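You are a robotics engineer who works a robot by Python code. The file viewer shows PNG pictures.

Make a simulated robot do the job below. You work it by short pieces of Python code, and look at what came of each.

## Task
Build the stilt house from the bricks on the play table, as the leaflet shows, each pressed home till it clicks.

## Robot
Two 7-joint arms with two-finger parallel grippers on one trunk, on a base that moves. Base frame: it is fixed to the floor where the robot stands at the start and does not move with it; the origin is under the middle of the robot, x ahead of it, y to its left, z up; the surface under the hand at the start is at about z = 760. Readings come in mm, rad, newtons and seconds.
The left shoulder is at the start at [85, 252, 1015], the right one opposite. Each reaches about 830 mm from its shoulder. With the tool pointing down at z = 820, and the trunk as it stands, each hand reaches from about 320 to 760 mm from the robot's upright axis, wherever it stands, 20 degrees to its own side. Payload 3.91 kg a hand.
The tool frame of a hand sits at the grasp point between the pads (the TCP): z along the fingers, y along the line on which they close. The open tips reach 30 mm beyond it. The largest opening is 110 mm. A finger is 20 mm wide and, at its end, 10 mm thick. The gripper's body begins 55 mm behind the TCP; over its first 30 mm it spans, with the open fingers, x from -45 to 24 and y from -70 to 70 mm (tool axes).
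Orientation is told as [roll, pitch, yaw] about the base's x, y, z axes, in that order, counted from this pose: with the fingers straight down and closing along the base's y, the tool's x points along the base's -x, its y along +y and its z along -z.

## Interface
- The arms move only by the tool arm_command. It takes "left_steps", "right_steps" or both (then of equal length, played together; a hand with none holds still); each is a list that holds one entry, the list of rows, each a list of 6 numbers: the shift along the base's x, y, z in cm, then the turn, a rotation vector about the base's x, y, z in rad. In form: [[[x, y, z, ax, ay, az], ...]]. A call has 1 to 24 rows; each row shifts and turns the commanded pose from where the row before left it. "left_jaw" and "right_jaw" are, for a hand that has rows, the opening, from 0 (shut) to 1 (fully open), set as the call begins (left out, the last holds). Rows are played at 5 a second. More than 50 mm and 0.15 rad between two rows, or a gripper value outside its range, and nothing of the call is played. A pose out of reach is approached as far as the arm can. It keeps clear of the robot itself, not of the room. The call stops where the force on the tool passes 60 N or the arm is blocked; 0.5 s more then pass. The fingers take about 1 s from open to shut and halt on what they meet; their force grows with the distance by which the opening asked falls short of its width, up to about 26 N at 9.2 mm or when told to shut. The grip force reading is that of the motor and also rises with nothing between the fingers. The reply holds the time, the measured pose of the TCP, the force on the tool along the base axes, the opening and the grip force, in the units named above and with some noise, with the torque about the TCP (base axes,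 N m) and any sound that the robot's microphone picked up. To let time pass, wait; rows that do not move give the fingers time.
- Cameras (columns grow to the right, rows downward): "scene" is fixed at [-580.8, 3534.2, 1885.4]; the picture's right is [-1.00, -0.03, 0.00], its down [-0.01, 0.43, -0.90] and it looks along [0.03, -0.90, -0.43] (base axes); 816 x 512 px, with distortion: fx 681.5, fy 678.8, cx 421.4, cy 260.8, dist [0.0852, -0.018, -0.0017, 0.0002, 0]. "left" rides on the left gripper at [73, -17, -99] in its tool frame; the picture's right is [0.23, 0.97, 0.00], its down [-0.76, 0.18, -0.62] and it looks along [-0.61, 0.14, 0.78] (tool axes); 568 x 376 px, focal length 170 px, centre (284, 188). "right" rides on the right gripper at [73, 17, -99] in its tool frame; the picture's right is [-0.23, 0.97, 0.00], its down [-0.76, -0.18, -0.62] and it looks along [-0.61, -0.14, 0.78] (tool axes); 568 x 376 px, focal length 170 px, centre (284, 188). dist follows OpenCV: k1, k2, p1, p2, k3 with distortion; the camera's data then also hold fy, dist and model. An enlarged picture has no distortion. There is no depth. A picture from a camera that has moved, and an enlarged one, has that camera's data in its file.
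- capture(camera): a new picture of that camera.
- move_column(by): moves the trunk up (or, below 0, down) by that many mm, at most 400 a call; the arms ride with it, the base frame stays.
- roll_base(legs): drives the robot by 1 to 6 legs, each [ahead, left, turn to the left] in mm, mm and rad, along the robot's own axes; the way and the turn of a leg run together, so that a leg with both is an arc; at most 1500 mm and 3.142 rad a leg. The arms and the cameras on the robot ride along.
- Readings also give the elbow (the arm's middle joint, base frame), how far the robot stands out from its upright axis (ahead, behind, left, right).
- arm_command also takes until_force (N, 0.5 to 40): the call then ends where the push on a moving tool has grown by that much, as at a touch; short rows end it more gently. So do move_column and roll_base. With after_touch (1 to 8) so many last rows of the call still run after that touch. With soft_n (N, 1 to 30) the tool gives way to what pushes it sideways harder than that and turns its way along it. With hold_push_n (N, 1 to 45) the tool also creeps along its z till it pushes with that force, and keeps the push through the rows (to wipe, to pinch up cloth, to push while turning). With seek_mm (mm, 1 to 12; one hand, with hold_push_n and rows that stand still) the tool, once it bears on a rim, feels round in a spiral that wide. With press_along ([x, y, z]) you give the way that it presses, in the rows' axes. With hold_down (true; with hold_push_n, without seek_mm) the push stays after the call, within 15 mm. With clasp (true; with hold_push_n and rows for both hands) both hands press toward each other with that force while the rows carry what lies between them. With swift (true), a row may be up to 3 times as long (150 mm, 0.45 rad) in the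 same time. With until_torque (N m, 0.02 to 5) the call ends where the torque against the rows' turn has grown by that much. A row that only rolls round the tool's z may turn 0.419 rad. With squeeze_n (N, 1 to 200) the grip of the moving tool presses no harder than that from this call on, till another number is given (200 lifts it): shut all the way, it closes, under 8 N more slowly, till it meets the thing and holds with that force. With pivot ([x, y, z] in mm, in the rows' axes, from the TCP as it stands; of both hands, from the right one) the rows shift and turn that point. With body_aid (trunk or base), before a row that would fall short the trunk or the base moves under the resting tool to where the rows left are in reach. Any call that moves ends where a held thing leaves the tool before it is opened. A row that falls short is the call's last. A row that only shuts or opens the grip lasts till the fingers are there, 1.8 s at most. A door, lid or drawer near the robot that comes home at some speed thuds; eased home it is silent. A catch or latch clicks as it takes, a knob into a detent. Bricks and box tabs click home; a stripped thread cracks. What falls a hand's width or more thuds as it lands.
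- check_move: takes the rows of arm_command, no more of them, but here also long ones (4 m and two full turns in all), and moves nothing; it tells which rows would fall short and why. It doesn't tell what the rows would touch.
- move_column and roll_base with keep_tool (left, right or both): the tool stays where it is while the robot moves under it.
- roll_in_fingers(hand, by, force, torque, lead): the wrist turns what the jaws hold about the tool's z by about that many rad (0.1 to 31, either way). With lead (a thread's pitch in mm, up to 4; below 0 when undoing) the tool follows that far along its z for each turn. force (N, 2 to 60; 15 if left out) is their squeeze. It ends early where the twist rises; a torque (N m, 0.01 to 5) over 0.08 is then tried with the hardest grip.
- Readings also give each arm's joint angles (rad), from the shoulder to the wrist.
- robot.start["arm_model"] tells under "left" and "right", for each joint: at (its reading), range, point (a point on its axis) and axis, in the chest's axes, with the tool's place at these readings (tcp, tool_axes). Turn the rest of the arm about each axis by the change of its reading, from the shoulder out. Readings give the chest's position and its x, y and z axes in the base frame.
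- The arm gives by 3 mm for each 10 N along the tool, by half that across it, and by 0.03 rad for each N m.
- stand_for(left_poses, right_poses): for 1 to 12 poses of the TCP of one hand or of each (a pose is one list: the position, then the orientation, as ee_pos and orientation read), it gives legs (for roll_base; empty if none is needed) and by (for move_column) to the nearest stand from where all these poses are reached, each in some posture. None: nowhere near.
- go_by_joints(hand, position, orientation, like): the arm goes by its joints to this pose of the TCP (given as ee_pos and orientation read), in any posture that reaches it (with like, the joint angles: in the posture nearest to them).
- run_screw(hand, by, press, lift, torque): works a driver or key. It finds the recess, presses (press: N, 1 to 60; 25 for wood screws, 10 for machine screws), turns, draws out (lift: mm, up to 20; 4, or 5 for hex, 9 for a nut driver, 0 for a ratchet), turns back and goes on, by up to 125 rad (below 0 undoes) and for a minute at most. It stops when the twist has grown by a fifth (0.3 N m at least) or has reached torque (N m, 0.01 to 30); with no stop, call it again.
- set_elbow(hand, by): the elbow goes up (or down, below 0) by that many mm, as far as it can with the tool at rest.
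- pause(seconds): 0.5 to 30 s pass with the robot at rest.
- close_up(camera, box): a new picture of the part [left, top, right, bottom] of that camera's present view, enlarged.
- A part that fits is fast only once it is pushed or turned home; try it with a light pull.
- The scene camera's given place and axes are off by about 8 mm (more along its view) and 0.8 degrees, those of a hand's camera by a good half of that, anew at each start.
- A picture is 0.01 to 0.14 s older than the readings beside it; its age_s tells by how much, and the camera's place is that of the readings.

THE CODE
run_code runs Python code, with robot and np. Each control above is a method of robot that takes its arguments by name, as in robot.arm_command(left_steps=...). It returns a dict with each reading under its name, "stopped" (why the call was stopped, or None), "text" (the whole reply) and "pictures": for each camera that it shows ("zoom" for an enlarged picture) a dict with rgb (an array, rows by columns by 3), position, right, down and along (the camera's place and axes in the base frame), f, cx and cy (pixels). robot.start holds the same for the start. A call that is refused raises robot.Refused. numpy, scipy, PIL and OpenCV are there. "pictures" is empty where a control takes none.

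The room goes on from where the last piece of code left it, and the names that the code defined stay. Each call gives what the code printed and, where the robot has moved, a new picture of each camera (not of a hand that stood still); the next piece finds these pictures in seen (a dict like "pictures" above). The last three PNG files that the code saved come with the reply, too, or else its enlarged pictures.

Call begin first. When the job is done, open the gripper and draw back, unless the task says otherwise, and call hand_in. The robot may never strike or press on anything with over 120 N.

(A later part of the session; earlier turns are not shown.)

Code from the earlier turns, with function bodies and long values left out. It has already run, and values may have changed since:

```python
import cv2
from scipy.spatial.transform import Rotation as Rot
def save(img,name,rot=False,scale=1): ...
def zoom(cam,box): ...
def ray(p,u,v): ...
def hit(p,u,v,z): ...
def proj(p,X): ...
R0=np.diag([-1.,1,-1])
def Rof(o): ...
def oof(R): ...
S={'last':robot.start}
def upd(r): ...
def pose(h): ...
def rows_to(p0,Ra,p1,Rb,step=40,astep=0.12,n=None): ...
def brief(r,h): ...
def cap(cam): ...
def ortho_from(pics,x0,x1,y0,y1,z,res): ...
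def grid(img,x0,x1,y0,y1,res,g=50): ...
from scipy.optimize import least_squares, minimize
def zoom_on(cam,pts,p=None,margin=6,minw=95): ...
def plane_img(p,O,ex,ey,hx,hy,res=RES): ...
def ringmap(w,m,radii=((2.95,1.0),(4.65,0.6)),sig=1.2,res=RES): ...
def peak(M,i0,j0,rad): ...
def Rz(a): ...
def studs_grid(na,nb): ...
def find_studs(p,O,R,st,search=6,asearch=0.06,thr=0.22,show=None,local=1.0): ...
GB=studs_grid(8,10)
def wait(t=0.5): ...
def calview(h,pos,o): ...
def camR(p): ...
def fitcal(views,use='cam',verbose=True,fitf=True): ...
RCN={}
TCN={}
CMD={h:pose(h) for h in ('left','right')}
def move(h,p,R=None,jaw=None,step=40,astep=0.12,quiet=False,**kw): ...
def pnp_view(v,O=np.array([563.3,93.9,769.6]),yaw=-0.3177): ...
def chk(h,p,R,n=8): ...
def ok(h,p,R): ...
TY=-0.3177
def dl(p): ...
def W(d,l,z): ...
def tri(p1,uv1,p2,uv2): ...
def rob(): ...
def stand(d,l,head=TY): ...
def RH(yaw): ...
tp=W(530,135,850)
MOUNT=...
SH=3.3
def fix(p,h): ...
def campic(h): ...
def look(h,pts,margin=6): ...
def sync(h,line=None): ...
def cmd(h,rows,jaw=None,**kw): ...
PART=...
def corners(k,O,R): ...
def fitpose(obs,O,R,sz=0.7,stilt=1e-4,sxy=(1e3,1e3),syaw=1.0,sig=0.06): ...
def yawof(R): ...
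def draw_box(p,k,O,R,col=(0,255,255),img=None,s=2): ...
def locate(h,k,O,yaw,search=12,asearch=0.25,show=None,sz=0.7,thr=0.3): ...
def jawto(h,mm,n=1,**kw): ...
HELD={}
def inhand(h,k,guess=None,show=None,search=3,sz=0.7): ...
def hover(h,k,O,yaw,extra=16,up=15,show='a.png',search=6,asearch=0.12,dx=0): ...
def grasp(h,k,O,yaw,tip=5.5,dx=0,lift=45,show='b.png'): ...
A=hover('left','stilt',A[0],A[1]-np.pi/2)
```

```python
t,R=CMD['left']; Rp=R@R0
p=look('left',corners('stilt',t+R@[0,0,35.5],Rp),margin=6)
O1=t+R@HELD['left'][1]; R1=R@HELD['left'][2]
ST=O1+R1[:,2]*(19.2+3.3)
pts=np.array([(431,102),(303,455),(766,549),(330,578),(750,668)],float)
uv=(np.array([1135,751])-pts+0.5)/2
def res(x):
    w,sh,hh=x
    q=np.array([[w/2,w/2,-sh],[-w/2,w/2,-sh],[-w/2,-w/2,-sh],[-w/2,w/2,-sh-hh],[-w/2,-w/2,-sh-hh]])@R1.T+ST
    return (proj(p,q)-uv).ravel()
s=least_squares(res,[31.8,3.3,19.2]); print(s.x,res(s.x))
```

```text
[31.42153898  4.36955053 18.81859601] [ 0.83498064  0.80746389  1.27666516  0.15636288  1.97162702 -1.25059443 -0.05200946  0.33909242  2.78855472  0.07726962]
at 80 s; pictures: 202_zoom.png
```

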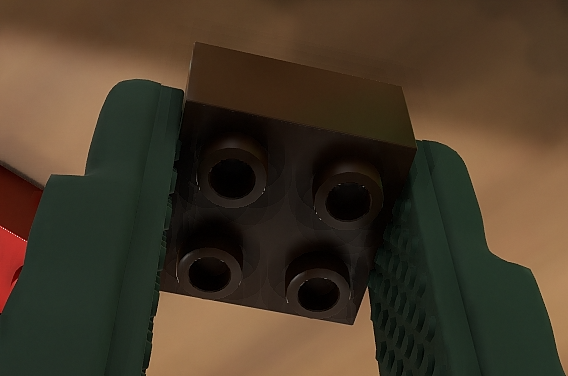

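```python
SH=4.5
k,o,Ro=HELD['left']; HELD['left']=(k,o+[0,0,1.2],Ro)
PL=6.4
ST={'O':np.array([563.2,91.2,759.5]),'R':Rz(-0.321)}
PLACED=[('base',np.zeros(3),0.0)]     # kind, origin in the structure frame, yaw in the structure frame
def box_hit(c,X,O,R,lo,hi):
    a=(c-O)@R; b=(X-O)@R; d=b-a; d=np.where(np.abs(d)<1e-9,1e-9,d)
    t0=(np.array(lo)-a)/d; t1=(np.array(hi)-a)/d
    tn=np.minimum(t0,t1).max(1); tf=np.maximum(t0,t1).min(1)
    return (tn<tf)&(tf>0)&(tn<1)
def struct_studs(h,held=True):
    pc=campic(h); c=pc['position']; t,R=CMD[h]; w=S['last'][h+'_gripper_width']; out=[]
    for n,(k,o,a) in enumerate(PLACED):
        M=np.c_[PART[k]['st'],np.full(len(PART[k]['st']),PART[k]['size'][2]+SH)]@Rz(a).T+o
        X=M@ST['R'].T+ST['O']; good=np.ones(len(X),bool)
        for m,(k2,o2,a2) in enumerate(PLACED):
            if m==n: continue
            s=np.array(PART[k2]['size'])
            if o2[2]+s[2]<=M[0,2]: continue
            good&=~box_hit(c,X,ST['O']+ST['R']@o2,ST['R']@Rz(a2),[-s[0]/2-3.5,-s[1]/2-3.5,0],[s[0]/2+3.5,s[1]/2+3.5,s[2]+1])
        if held and HELD.get(h):
            k2,o2,R2=HELD[h]; s=np.array(PART[k2]['size'])
            good&=~box_hit(c,X,t+R@o2,R@R2,[-s[0]/2-4,-s[1]/2-4,0],[s[0]/2+4,s[1]/2+4,s[2]+1])
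        good&=~box_hit(c,X,t,R,[-14,w/2-3,-60],[14,w/2+19,31])
        good&=~box_hit(c,X,t,R,[-14,-w/2-19,-60],[14,-w/2+3,31])
        uv=proj(pc,X); lim=(198+(uv[:,0]-140)*0.125) if h=='left' else (236-(uv[:,0]-130)*0.125)
        good&=(uv[:,0]>8)&(uv[:,0]<560)&(uv[:,1]>8)&(uv[:,1]<lim-8)&((X-c)@pc['along']>20)
        out+=list(M[good])
    return np.array(out)
def struct_locate(h,search=4,show=None,held=True,near=None,nmax=36):
    M=struct_studs(h,held)
    if near is not None and len(M)>nmax:
        M=M[np.argsort(np.linalg.norm((M-near)*[1,1,1.5],axis=1))[:nmax]]
    X=M@ST['R'].T+ST['O']; pc=campic(h); uv=proj(pc,X)
    ext=uv.max(0)-uv.min(0)
    groups=[np.ones(len(M),bool)] if ext[0]<170 else [uv[:,0]<=np.median(uv[:,0]),uv[:,0]>np.median(uv[:,0])]
    pics=[(look(h,X[g],margin=12+search),g) for g in groups]
    O,R=ST['O'],ST['R']
    for it in range(2):
        obs=[]
        for p,g in pics:
            for z in np.unique(np.round(M[g,2],1)):
                Mm=M[g&(np.abs(M[:,2]-z)<0.06)]
                if it==0 and len(Mm)<2 and len(M)>6: continue
                cen=np.r_[Mm[:,:2].mean(0),z]
                idx,P,Sc=find_studs(p,O+R@cen,R,Mm[:,:2]-cen[:2],search if it==0 else 0.8,0.025 if it==0 else 0.001,thr=0.33,local=0.8)
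                if len(idx): obs.append((p,Mm[idx],P))
        O,R,e=fitpose(obs,O,Rz(yawof(R)),sz=2,stilt=0.003)
    ST['O'],ST['R']=O,R
    print(f'struct {np.round(O,2)} yaw {yawof(R):.4f} tilt {np.round(R[:2,2]*1e3)} n {(e<0.3).sum()}/{len(e)}/{len(M)} res {np.median(e):.2f}')
    S['sobs']=obs; S['se']=e
    if show:
        ims=[]
        for p,g in pics:
            img=np.clip(255*(p['rgb']/255)**0.7,0,255).astype(np.uint8).copy(); th=np.linspace(0,2*np.pi,25)
            for m in M[g]:
                q=(m+np.c_[2.95*np.cos(th),2.95*np.sin(th),0*th])@R.T+O
                cv2.polylines(img,[np.round((proj(p,q)-0.5)*16).astype(np.int32)],True,(0,255,255),1,cv2.LINE_AA,4)
            ims.append(img)
        save(np.hstack(ims),show,True,scale=2 if len(ims)==1 else 1)
    return (e<0.3).sum()
def target_pose(h,slot,gap):
    o,a=slot; k,oh,Rh=HELD[h]
    Rp=ST['R']@Rz(a); Op=ST['O']+ST['R']@(np.array(o,float)+[0,0,gap])
    R=Rp@Rh.T; return Op-R@oh,R
def err(h,slot):
    o,a=slot; k,oh,Rh=HELD[h]; t,R=CMD[h]
    e=ST['R'].T@(t+R@oh-ST['O'])-np.array(o,float); rv=Rot.from_matrix(ST['R'].T@R@Rh@Rz(a).T).as_rotvec()
    return e,rv
def align(h,slot,gap,n=4,tol=0.25,show='a.png',search=4):
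    for it in range(n):
        wait()
        if struct_locate(h,search=search if it==0 else 2.5,near=np.array(slot[0],float),show=show)<4: print('too few'); return False
        e,rv=err(h,slot); print('   err',np.round(e,2),'rot',np.round(rv*1e3))
        if np.hypot(*e[:2])<tol and abs(rv[2])<0.004 and abs(e[2]-gap)<0.8 and np.hypot(*rv[:2])<0.008: return True
        if it<n-1: move(h,*target_pose(h,slot,gap),quiet=True)
    return np.hypot(*e[:2])<0.6 and abs(rv[2])<0.008
def carry(h,slot,gap=14,zsafe=880):
    tp,tR=target_pose(h,slot,gap); t,R=CMD[h]; z=max(zsafe,tp[2]+10)
    if t[2]<z: move(h,[t[0],t[1],z],quiet=True)
    if not ok(h,[tp[0],tp[1],z],tR): return False
    move(h,[tp[0],tp[1],z],tR,quiet=True)
    if not ok(h,target_pose(h,slot,-8)[0],tR): return False
    r=move(h,tp,tR,step=20,quiet=True)
    return not r['stopped']
HA=-np.pi/2
slot=([32,-48,PL],HA)
if carry('left',slot):
    inhand('left','stilt',show='b.png')
    print(align('left',slot,14))
```

```text
in hand stilt: tool xyz [-0.99  0.37 36.87] moved [-0.08 -0.02  0.13] rot [-0. -2.  1.] n 4/4 res 0.04/0.05
struct [565.48  92.39 759.89] yaw -0.3206 tilt [2. 3.] n 35/36/36 res 0.04
   err [-1.86 -1.85 13.62] rot [ 1. -1.  1.]
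struct [565.27  92.47 759.23] yaw -0.3216 tilt [4. 3.] n 35/36/36 res 0.04
   err [ 0.25  0.   14.66] rot [ 1. -1.  1.]
True
at 85 s; pictures: scene, left, b.png, a.png
```

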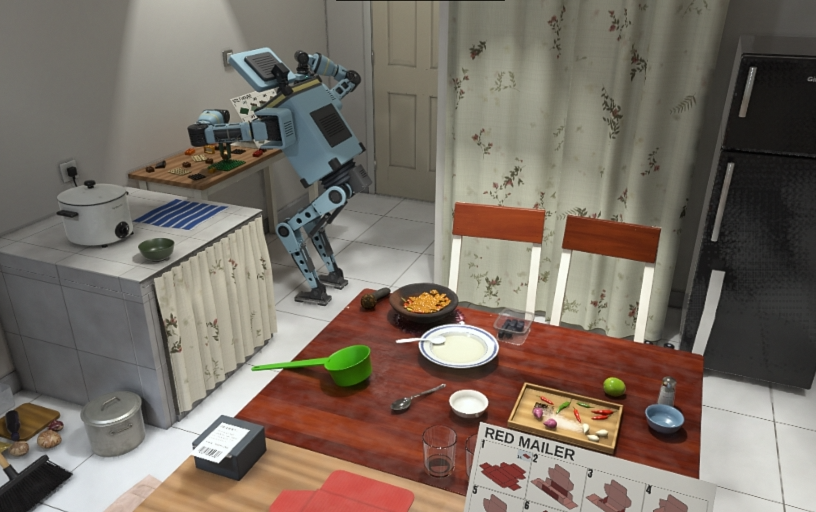

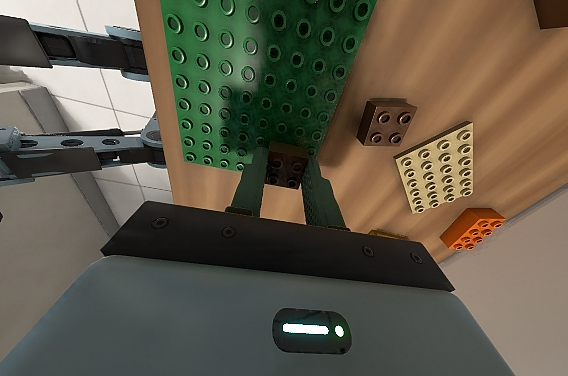

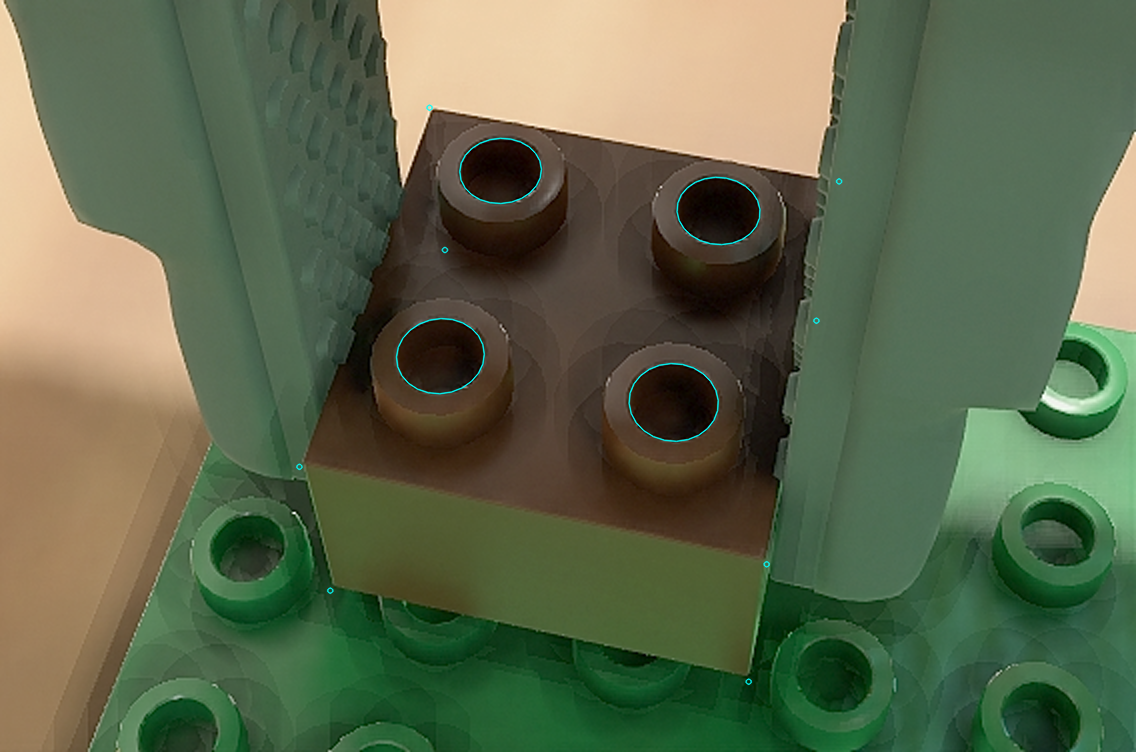

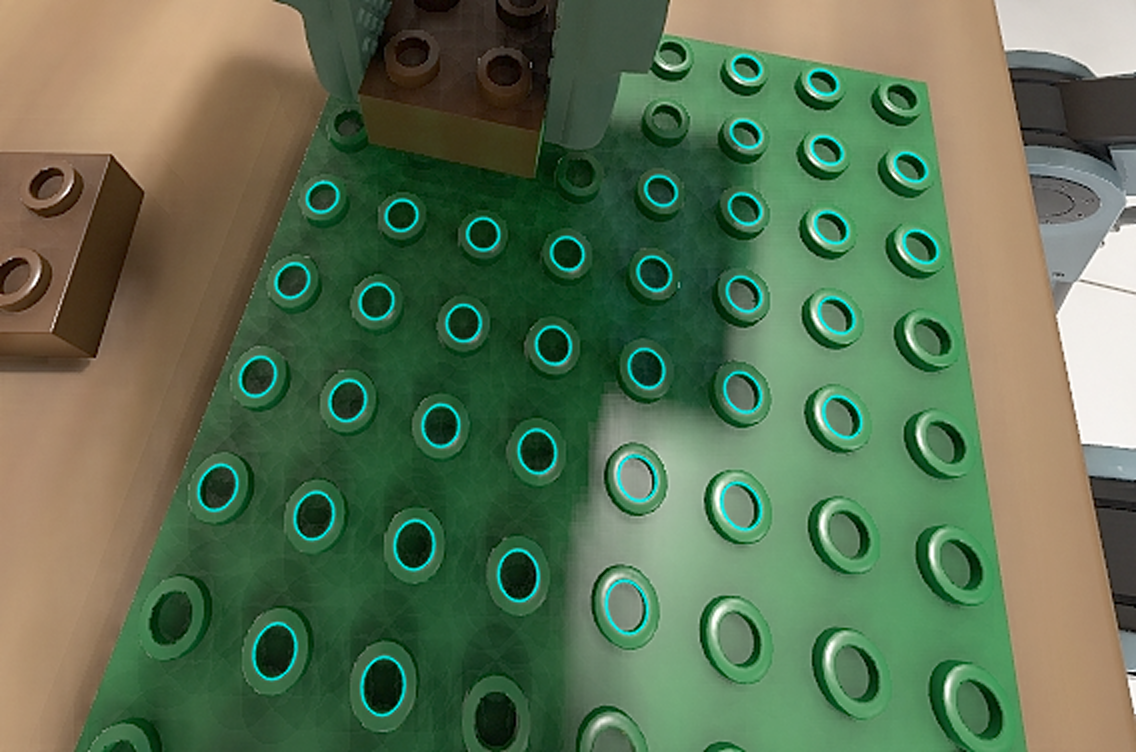

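```python
h='left'
move(h,*target_pose(h,slot,7),quiet=True)
print(align(h,slot,7))
r=cmd(h,[[0,0,-0.05,0,0,0]]*20,until_force=3); print(r['text'].split('\n')[-1]); r=wait(); print(brief(r,h))
inhand(h,'stilt',show='b.png'); struct_locate(h,2.5,near=np.array(slot[0],float)); print(err(h,slot))
```

```text
struct [565.08  92.65 759.9 ] yaw -0.3222 tilt [6. 4.] n 34/36/36 res 0.04
   err [ 0.25 -0.1   6.33] rot [ 1. -2.  1.]
struct [564.87  91.77 759.55] yaw -0.3230 tilt [7. 4.] n 35/36/36 res 0.03
   err [-0.06  0.91  7.35] rot [ 1. -1.  1.]
struct [565.67  91.95 759.2 ] yaw -0.3237 tilt [9. 4.] n 36/36/36 res 0.04
   err [-0.7  -0.41  7.38] rot [ 0. -2.  1.]
struct [565.63  92.1  759.83] yaw -0.3245 tilt [3. 4.] n 34/36/36 res 0.03
   err [ 0.21 -0.07  6.28] rot [-2.  6.  1.]
True
stopped in row 12 (left hand): the force on the tool changed by as much as was asked; the commanded pose now lies on the row's line, as far along as the tool got
t=92.5 left pos=[579.6  37.  806.4] o=[-0.009  0.001 -1.891] F=[-0.5 -0.6  0.3] M=[-0.04 -0.02  0.  ] w=30.7 ff=25.9 stopped=None
in hand stilt: tool xyz [-1.04  0.37 36.88] moved [ 0.05 -0.   -0.01] rot [-0. -2.  0.] n 4/4 res 0.04/0.06
struct [565.73  92.13 759.73] yaw -0.3230 tilt [3. 2.] n 34/36/36 res 0.03
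(array([ 0.02927404, -0.15039088,  3.30399492]), array([-0.00435238,  0.00626408,  0.00164084]))
at 93 s; pictures: scene, left, a.png, b.png
```

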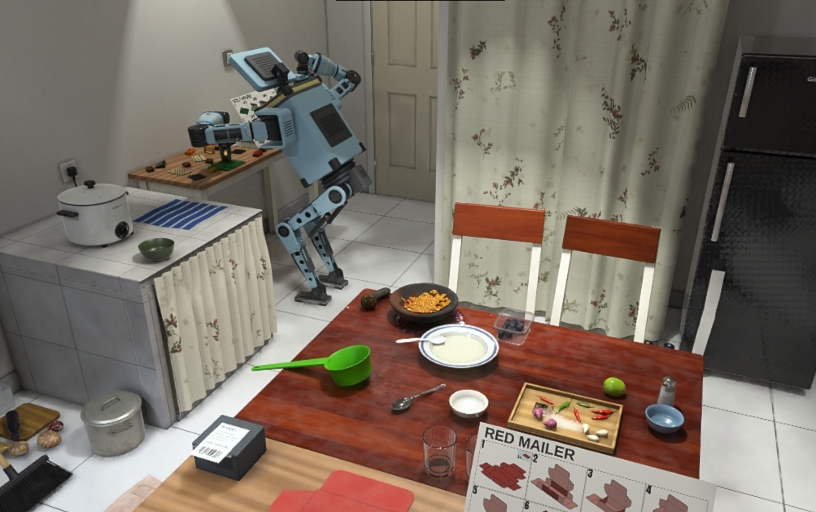

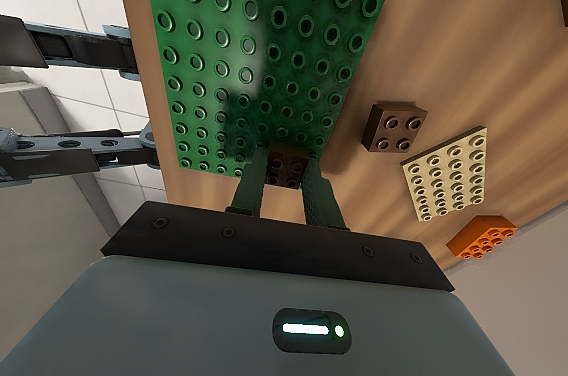

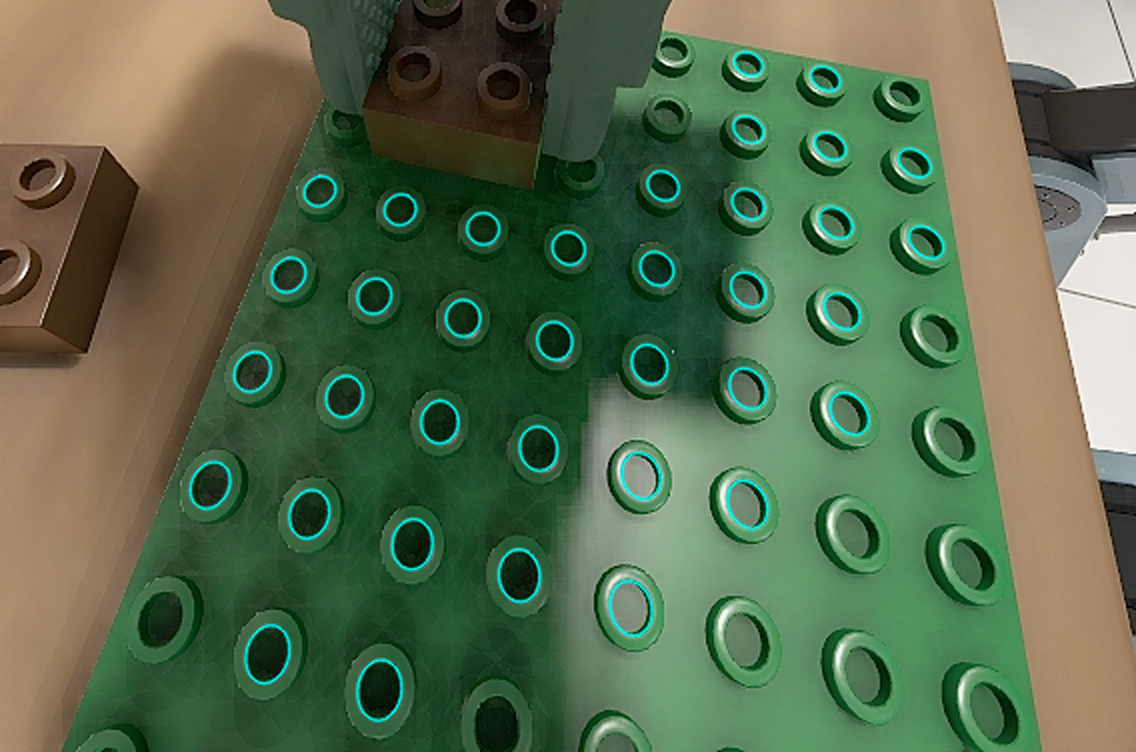

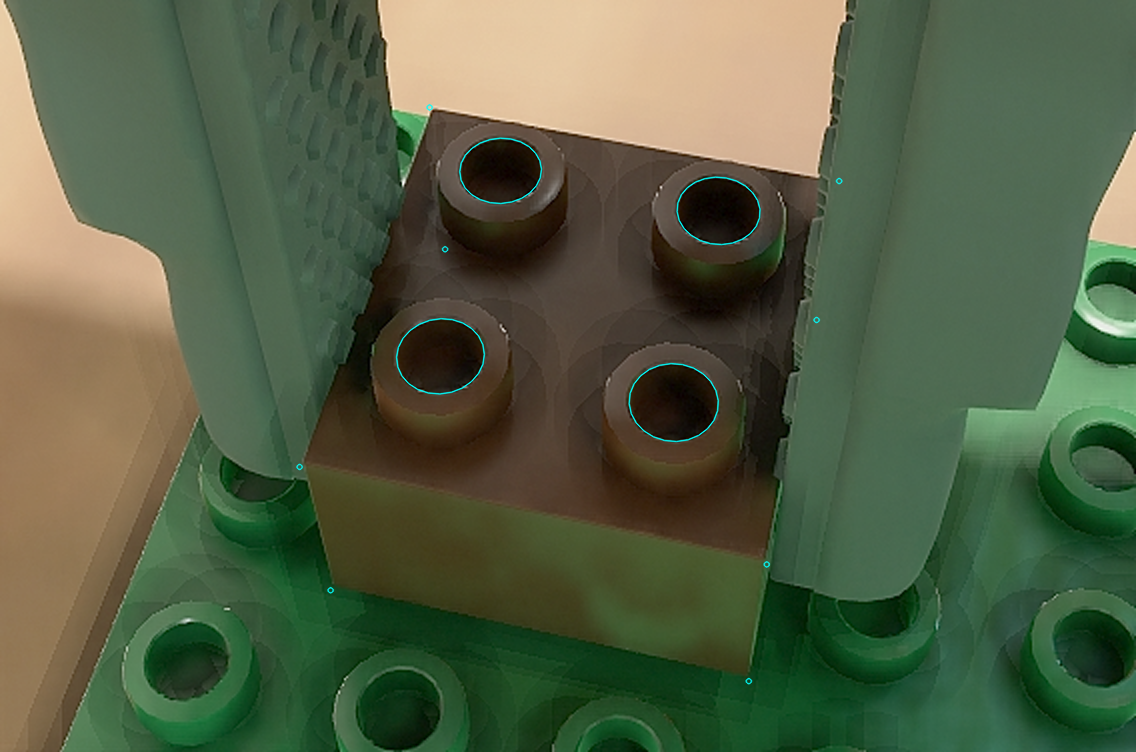

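```python
for i in range(8):
    r=cmd(h,[[0,0,-0.075,0,0,0]]*2+[[0,0,0,0,0,0]]*2); print(brief(r,h), 'cmd z',round(CMD[h][0][2],1))
    if 'click' in r['text'].lower() or r[h+'_force'][2]>25 or r['stopped']: break
print(r['text'])
inhand(h,'stilt',show='b.png'); struct_locate(h,2.5,near=np.array(slot[0],float)); print(err(h,slot))
```

```text
t=93.4 left pos=[579.6  37.  806.4] o=[-0.009  0.001 -1.891] F=[-0.4 -0.5  3.4] M=[ 0.01 -0.02 -0.01] w=30.7 ff=25.4 stopped=None cmd z 804.9
t=94.3 left pos=[579.5  37.  806.2] o=[-0.007  0.001 -1.891] F=[0.3 0.5 7. ] M=[ 0.04 -0.01  0.01] w=30.7 ff=26.1 stopped=None cmd z 803.4
t=95.2 left pos=[579.5  37.  806.1] o=[-0.007  0.001 -1.891] F=[1.  1.8 9.2] M=[ 0.04 -0.02  0.02] w=30.7 ff=26.3 stopped=None cmd z 801.9
t=96.1 left pos=[579.9  37.7 804.9] o=[-0.007  0.001 -1.891] F=[-0.8  1.8 11. ] M=[0.04 0.04 0.02] w=30.7 ff=26.3 stopped=None cmd z 800.4
  >> heard: click
t=97.0 left pos=[580.4  38.6 803.1] o=[-0.008  0.002 -1.893] F=[-2.1  1.  10.2] M=[0.04 0.03 0.03] w=30.7 ff=25.4 stopped=None cmd z 798.9
time: 97.0
left_ee_pos: [580.4, 38.6, 803.1]
left_orientation: [-0.008, 0.002, -1.893]
left_force: [-2.1, 1.0, 10.2]
left_mean force: [-1.74, 1.01, 10.13]
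left_moment: [0.04, 0.03, 0.03]
left_gripper_width: 30.7
left_finger_force: 25.4
left_joint angles: [2.072, 0.602, -1.513, 1.988, 1.496, -1.606, -0.195]
left_elbow: [589.9, 346.7, 983.9]
right_ee_pos: [228.3, -397.2, 1049.5]
right_orientation: [-0.003, -0.004, -0.509]
right_force: [-0.2, 0.3, -0.1]
right_mean force: [0.02, -0.36, -0.23]
right_moment: [-0.02, 0.0, 0.0]
right_gripper_width: 110.2
right_finger_force: 0.1
right_joint angles: [1.363, 1.829, 0.017, 2.281, 2.274, -1.991, 0.958]
right_elbow: [-26.2, -494.5, 1096.4]
left joints allow a turn about the tool's z of: [2.793, -3.142]
trunk travel left (down, up): [-274.0, 240.0]
robot x, y, heading: [105.3, 67.7, -0.313]
stands out: [517.0, 319.0, 479.0, 651.0]
chest position: [170.8, 45.0, 1026.2]
chest axes: [[0.7798, -0.2543, -0.5721], [0.3101, 0.9507, 0.0001], [0.5439, -0.1775, 0.8202]]
heard: click
in hand stilt: tool xyz [-1.08  0.34 36.86] moved [ 0.03 -0.02  0.02] rot [-0. -2. -1.] n 4/4 res 0.03/0.04
struct [565.67  92.15 755.37] yaw -0.3225 tilt [3. 2.] n 35/36/36 res 0.03
(array([ 0.04540117, -0.18632548,  0.22628317]), array([-0.00688168,  0.00627303, -0.00019864]))
at 97 s; pictures: scene, left, b.png
```

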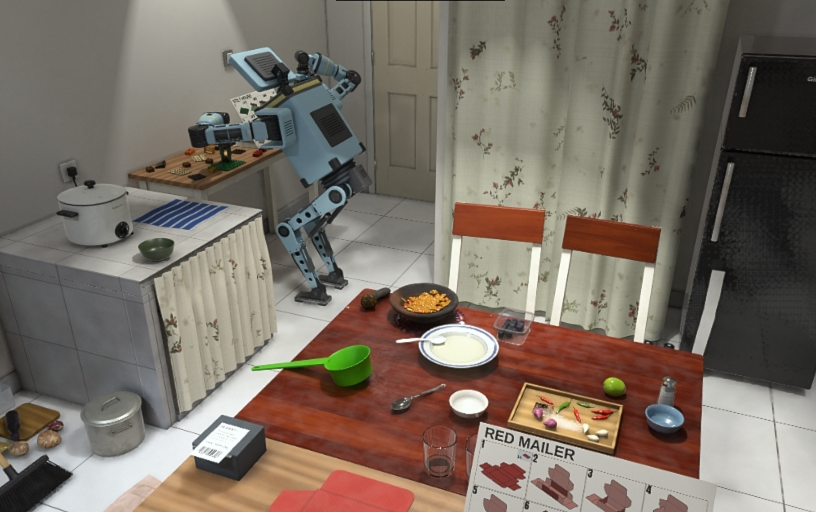

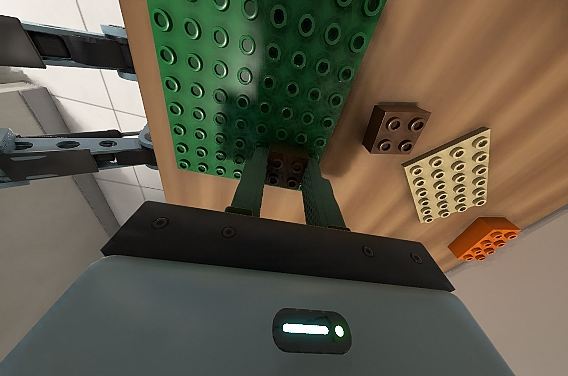

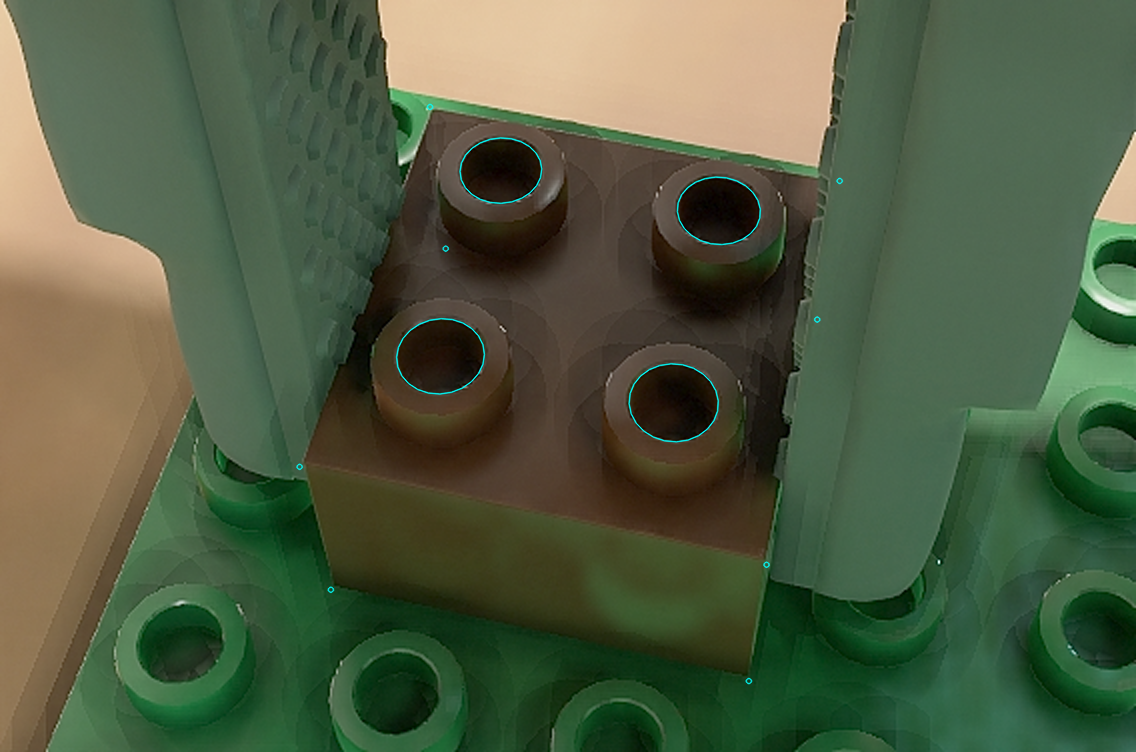

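```python
def release(h,slot,extra=12,up=45,kind=None):
    k=HELD[h][0]; t,R=CMD[h]
    dz=pose(h)[0][2]-t[2]
    if dz>1: cmd(h,[[0,0,(dz-0.5)/20,0,0,0]]*2)
    jawto(h,min(110,PART[k]['size'][1]+extra)); r=wait(0.5); print('released',brief(r,h))
    PLACED.append((k,np.array(slot[0],float),slot[1])); HELD[h]=None
    t,R=CMD[h]; move(h,t+[0,0,12],step=6,quiet=True); move(h,t+[0,0,up],RH(oof(R)[2]),step=20,quiet=True); wait()
r=cmd(h,[[0,0,-0.1,0,0,0]]*3+[[0,0,0,0,0,0]]*2); print(brief(r,h))
ST['O'][2]=759.7
release(h,slot)
struct_locate(h,3,show='a.png',held=False,near=np.array(slot[0],float)); 
for p,M,P in S['sobs']: print(M[0,2],len(M))
print(np.round(S['se'][-4:],2))
move(h,W(560,300,900),RH(-0.9),quiet=True); wait()
D_=locate(h,'stilt',[660,58,760],-0.05,asearch=0.8,show='b.png')
E_=locate(h,'stilt',[755,133,760],0.75,asearch=0.8,show='c.png')
```

```text
t=98.1 left pos=[580.2  38.6 803. ] o=[-0.003  0.001 -1.893] F=[-0.5  3.  17.7] M=[ 0.06 -0.03  0.06] w=30.7 ff=25.8 stopped=None
released t=100.2 left pos=[580.1  38.6 800.6] o=[-0.005  0.001 -1.893] F=[-0.2 -1.   0.9] M=[ 0.02  0.03 -0.01] w=43.4 ff=0.0 stopped=None
struct [564.95  92.58 759.78] yaw -0.3183 tilt [ 5. -0.] n 35/36/36 res 0.04
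10.9 32
30.1 4
[0.03 0.1  0.11 0.08]
stilt: [665.9  56.8 760.3] dl [614.8 261.9] yaw -0.117 n 4/4 score 0.54 res 0.01/0.02
stilt: [759.6 130.3 760.1] dl [680.9 361. ] yaw 0.809 n 3/4 score 0.60 res 0.01/0.02
at 105 s; pictures: scene, left, a.png, b.png, c.png
```

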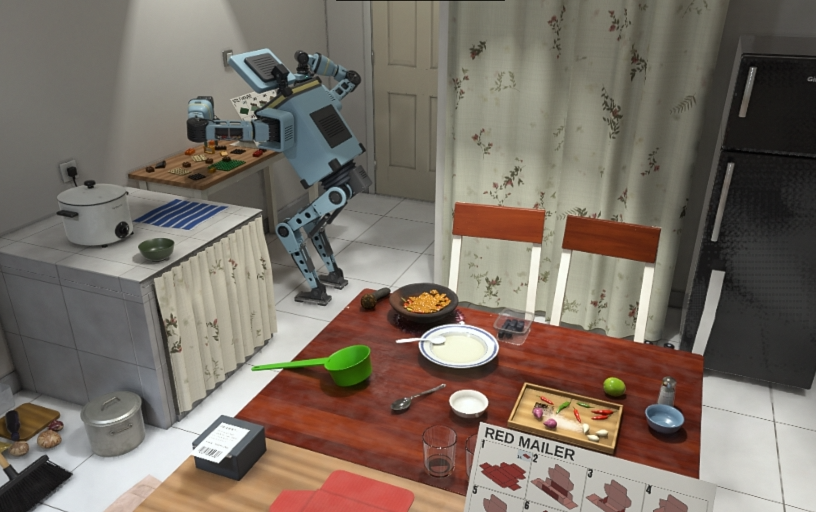

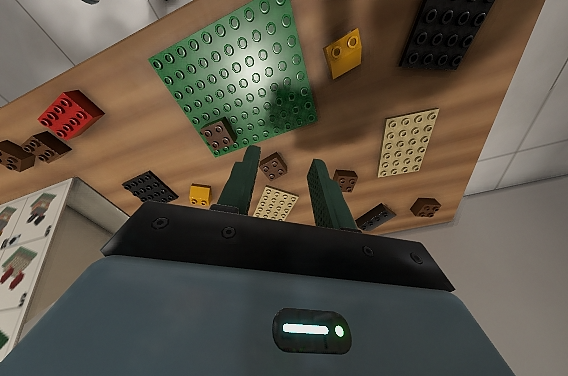

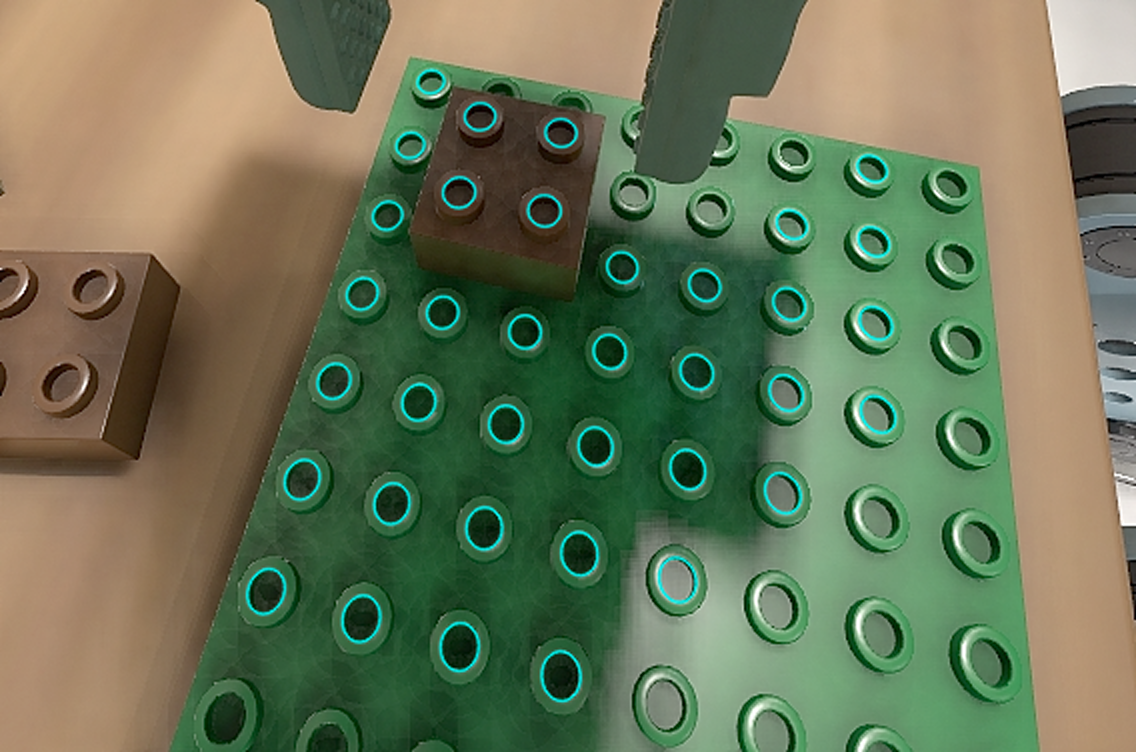

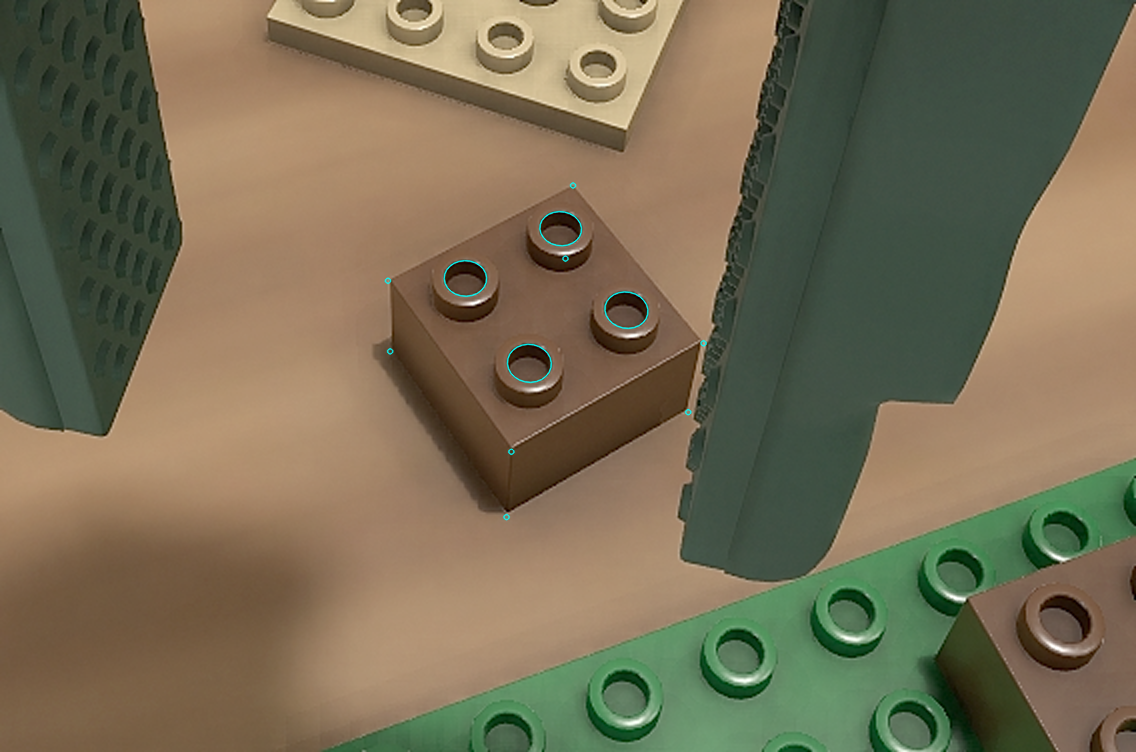

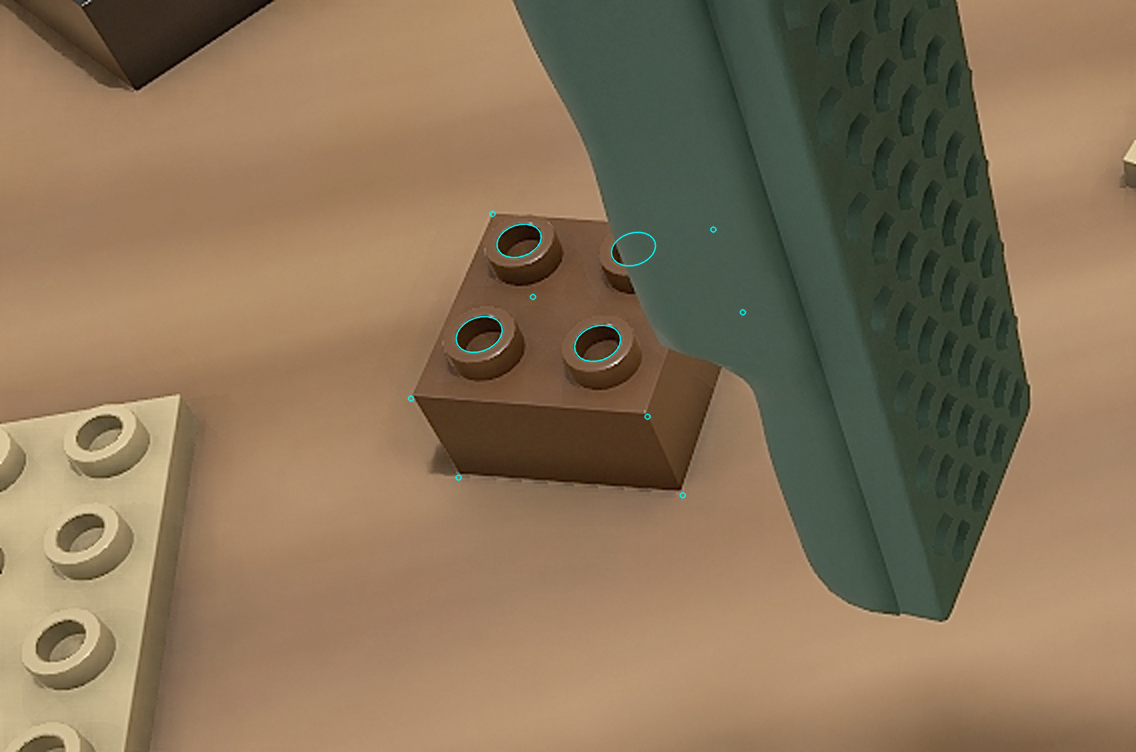

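```python
SH=4.2
def target_pose(h,slot,gap):
    o,a=slot; k,oh,Rh=HELD[h]
    Rp=ST['R']@Rz(a); Op=ST['O']+ST['R']@(np.array(o,float)+[0,0,gap])
    R=RH(oof(Rp@Rh.T)[2]); return Op-R@oh,R
def align(h,slot,gap,n=4,tol=0.3,show='a.png',search=4):
    for it in range(n):
        wait()
        if struct_locate(h,search=search if it==0 else 2.5,near=np.array(slot[0],float),show=show)<4: print('too few'); return False
        e,rv=err(h,slot); print('   err',np.round(e,2),'rot',np.round(rv*1e3))
        if np.hypot(*e[:2])<tol and abs(rv[2])<0.005 and abs(e[2]-gap)<1.2: return True
        if it<n-1:
            tp,tR=target_pose(h,slot,gap); t,R=CMD[h]
            if it>0: tp=t+(tp-t)*0.7
            if abs(e[2]-gap)<1.0: tp[2]=t[2]
            if abs(rv[2])<0.003: tR=R
            move(h,tp,tR,quiet=True)
    return np.hypot(*e[:2])<0.65 and abs(rv[2])<0.009
def measure(h,slot,show='b.png',keep=True):
    O,R=ST['O'].copy(),ST['R'].copy(); k=HELD[h][0]
    ST['O']=O+(CMD[h][0]-pose(h)[0])*[0,0,1]*(S['last'][h+'_force'][2]>3)
    inhand(h,k,show=show); struct_locate(h,3,near=np.array(slot[0],float)); e,rv=err(h,slot)
    print('   now',np.round(e,2),'rot',np.round(rv*1e3))
    if keep: ST['O'][2]=O[2]
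    return e,rv
def press(h,slot,fmax=30,step=1.5,after=2.5):
    clicks=0; log=[]
    for i in range(20):
        r=cmd(h,[[0,0,-step/20,0,0,0]]*2+[[0,0,0,0,0,0]]*2); F=r[h+'_force']
        log.append(f"z{r[h+'_ee_pos'][2]:.1f} F{np.round(F).astype(int)}")
        if 'click' in r['text'].lower(): clicks+=1; break
        if F[2]>fmax or r['stopped'] or np.hypot(F[0],F[1])>14: break
    if clicks and F[2]<fmax:
        r=cmd(h,[[0,0,-after/20,0,0,0]]*2+[[0,0,0,0,0,0]]*2); log.append(f"z{r[h+'_ee_pos'][2]:.1f} F{np.round(r[h+'_force']).astype(int)}")
    print('press:',' | '.join(log),'clicks',clicks)
    return clicks
def seat(h,slot,zsafe=880,gap0=13):
    k=HELD[h][0]
    if not carry(h,slot,gap0,zsafe): return False
    wait(); inhand(h,k)
    if not align(h,slot,gap0,n=3,tol=0.8,search=6): return False
    r=move(h,*target_pose(h,slot,7),quiet=True,step=3,until_force=4)
    if r['stopped']: return False
    if not align(h,slot,7,search=2.5): return False
    r=cmd(h,[[0,0,-0.05,0,0,0]]*20,until_force=3); wait()
    e,rv=measure(h,slot,keep=False)
    return np.hypot(*e[:2])<0.9 and e[2]<4.4
def place(h,slot,fmax=30,zsafe=880,extra=12,gap0=13):
    if not seat(h,slot,zsafe,gap0): print('NOT SEATED'); return False
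    c=press(h,slot,fmax); e,rv=measure(h,slot)
    if not c or e[2]>0.7: print('NOT HOME'); return False
    release(h,slot,extra)
    struct_locate(h,3,show='c.png',held=False,near=np.array(slot[0],float)); return True
def pick(h,k,O,yaw,tip=6.5,extra=16,dx=0,**kw):
    t,R=CMD[h]
    if t[2]<870: move(h,[t[0],t[1],870],quiet=True)
    A=hover(h,k,O,yaw,extra=extra,dx=dx,**kw)
    if A is None: return False
    if np.linalg.norm(A[0][:2]-np.array(O[:2]))>4 or abs(A[1]-yaw)>0.06: A=hover(h,k,A[0],A[1],extra=extra,dx=dx,search=3,asearch=0.05)
    return grasp(h,k,*A,tip=tip,dx=dx)
if pick(h,'stilt',D_[0],D_[1]-np.pi/2): print(place(h,([32,0,PL],HA)))
```

```text
stilt: [665.9  56.5 761.5] dl [614.9 261.7] yaw -1.684 n 4/4 score 0.56 res 0.06/0.07
t=111.7 left pos=[665.3  58.1 797.5] o=[-0.002  0.004 -1.681] F=[0.5 0.  1.3] M=[-0.06 -0.05 -0.04] w=30.5 ff=26.0 stopped=None
t=112.8 left pos=[664.8  56.5 842.7] o=[-0.002  0.004 -1.681] F=[ 0.1  0.7 -0.3] M=[0.02 0.02 0.  ] w=30.5 ff=26.0 stopped=None
in hand stilt: tool xyz [ 0.19  0.28 36.96] moved [-0.19  0.28 -0.46] rot [-1. -2. -0.] n 4/4 res 0.05/0.07
in hand stilt: tool xyz [ 0.06  0.29 37.05] moved [ 0.13  0.01 -0.09] rot [-1. -3.  1.] n 4/4 res 0.05/0.08
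struct [565.06  91.75 761.04] yaw -0.3172 tilt [ 3. -2.] n 35/36/36 res 0.04
   err [-0.32  0.64 11.61] rot [-6. -2. -0.]
struct [565.2   92.12 760.98] yaw -0.3171 tilt [ 3. -2.] n 36/36/36 res 0.04
   err [-0.01 -0.4  13.06] rot [-6. -2. -0.]
struct [565.16  91.86 760.72] yaw -0.3168 tilt [ 2. -3.] n 36/36/36 res 0.04
   err [-0.04  0.25  7.26] rot [-7. -2. -0.]
in hand stilt: tool xyz [-0.01  0.27 37.08] moved [ 0.07 -0.02 -0.03] rot [-1. -2.  1.] n 4/4 res 0.05/0.06
struct [565.22  92.05 759.34] yaw -0.3168 tilt [ 3. -1.] n 36/36/36 res 0.04
   now [-0.05 -0.05  3.38] rot [-8. -1.  1.]
  >> heard: click
press: z806.1 F[0 0 4] | z805.9 F[0 1 7] | z805.6 F[ 0  2 11] | z803.8 F[-1  2  9] | z803.0 F[-1  1 12] | z803.0 F[-1  3 15] clicks 1
in hand stilt: tool xyz [-0.07  0.26 37.1 ] moved [ 0.06 -0.02 -0.02] rot [-1. -2. -1.] n 4/4 res 0.04/0.05
struct [565.21  92.05 752.57] yaw -0.3168 tilt [ 5. -1.] n 36/36/36 res 0.04
   now [-0.07 -0.12  0.2 ] rot [-9. -3. -0.]
released t=130.4 left pos=[594.7  82.  802.7] o=[ 0.002 -0.002 -1.89 ] F=[ 0.1  0.1 -1.3] M=[-0.01  0.    0.01] w=43.5 ff=0.1 stopped=None
struct [564.97  92.51 759.96] yaw -0.3178 tilt [ 6. -3.] n 36/36/36 res 0.04
True
at 133 s; pictures: scene, left, a.png, b.png, c.png
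```

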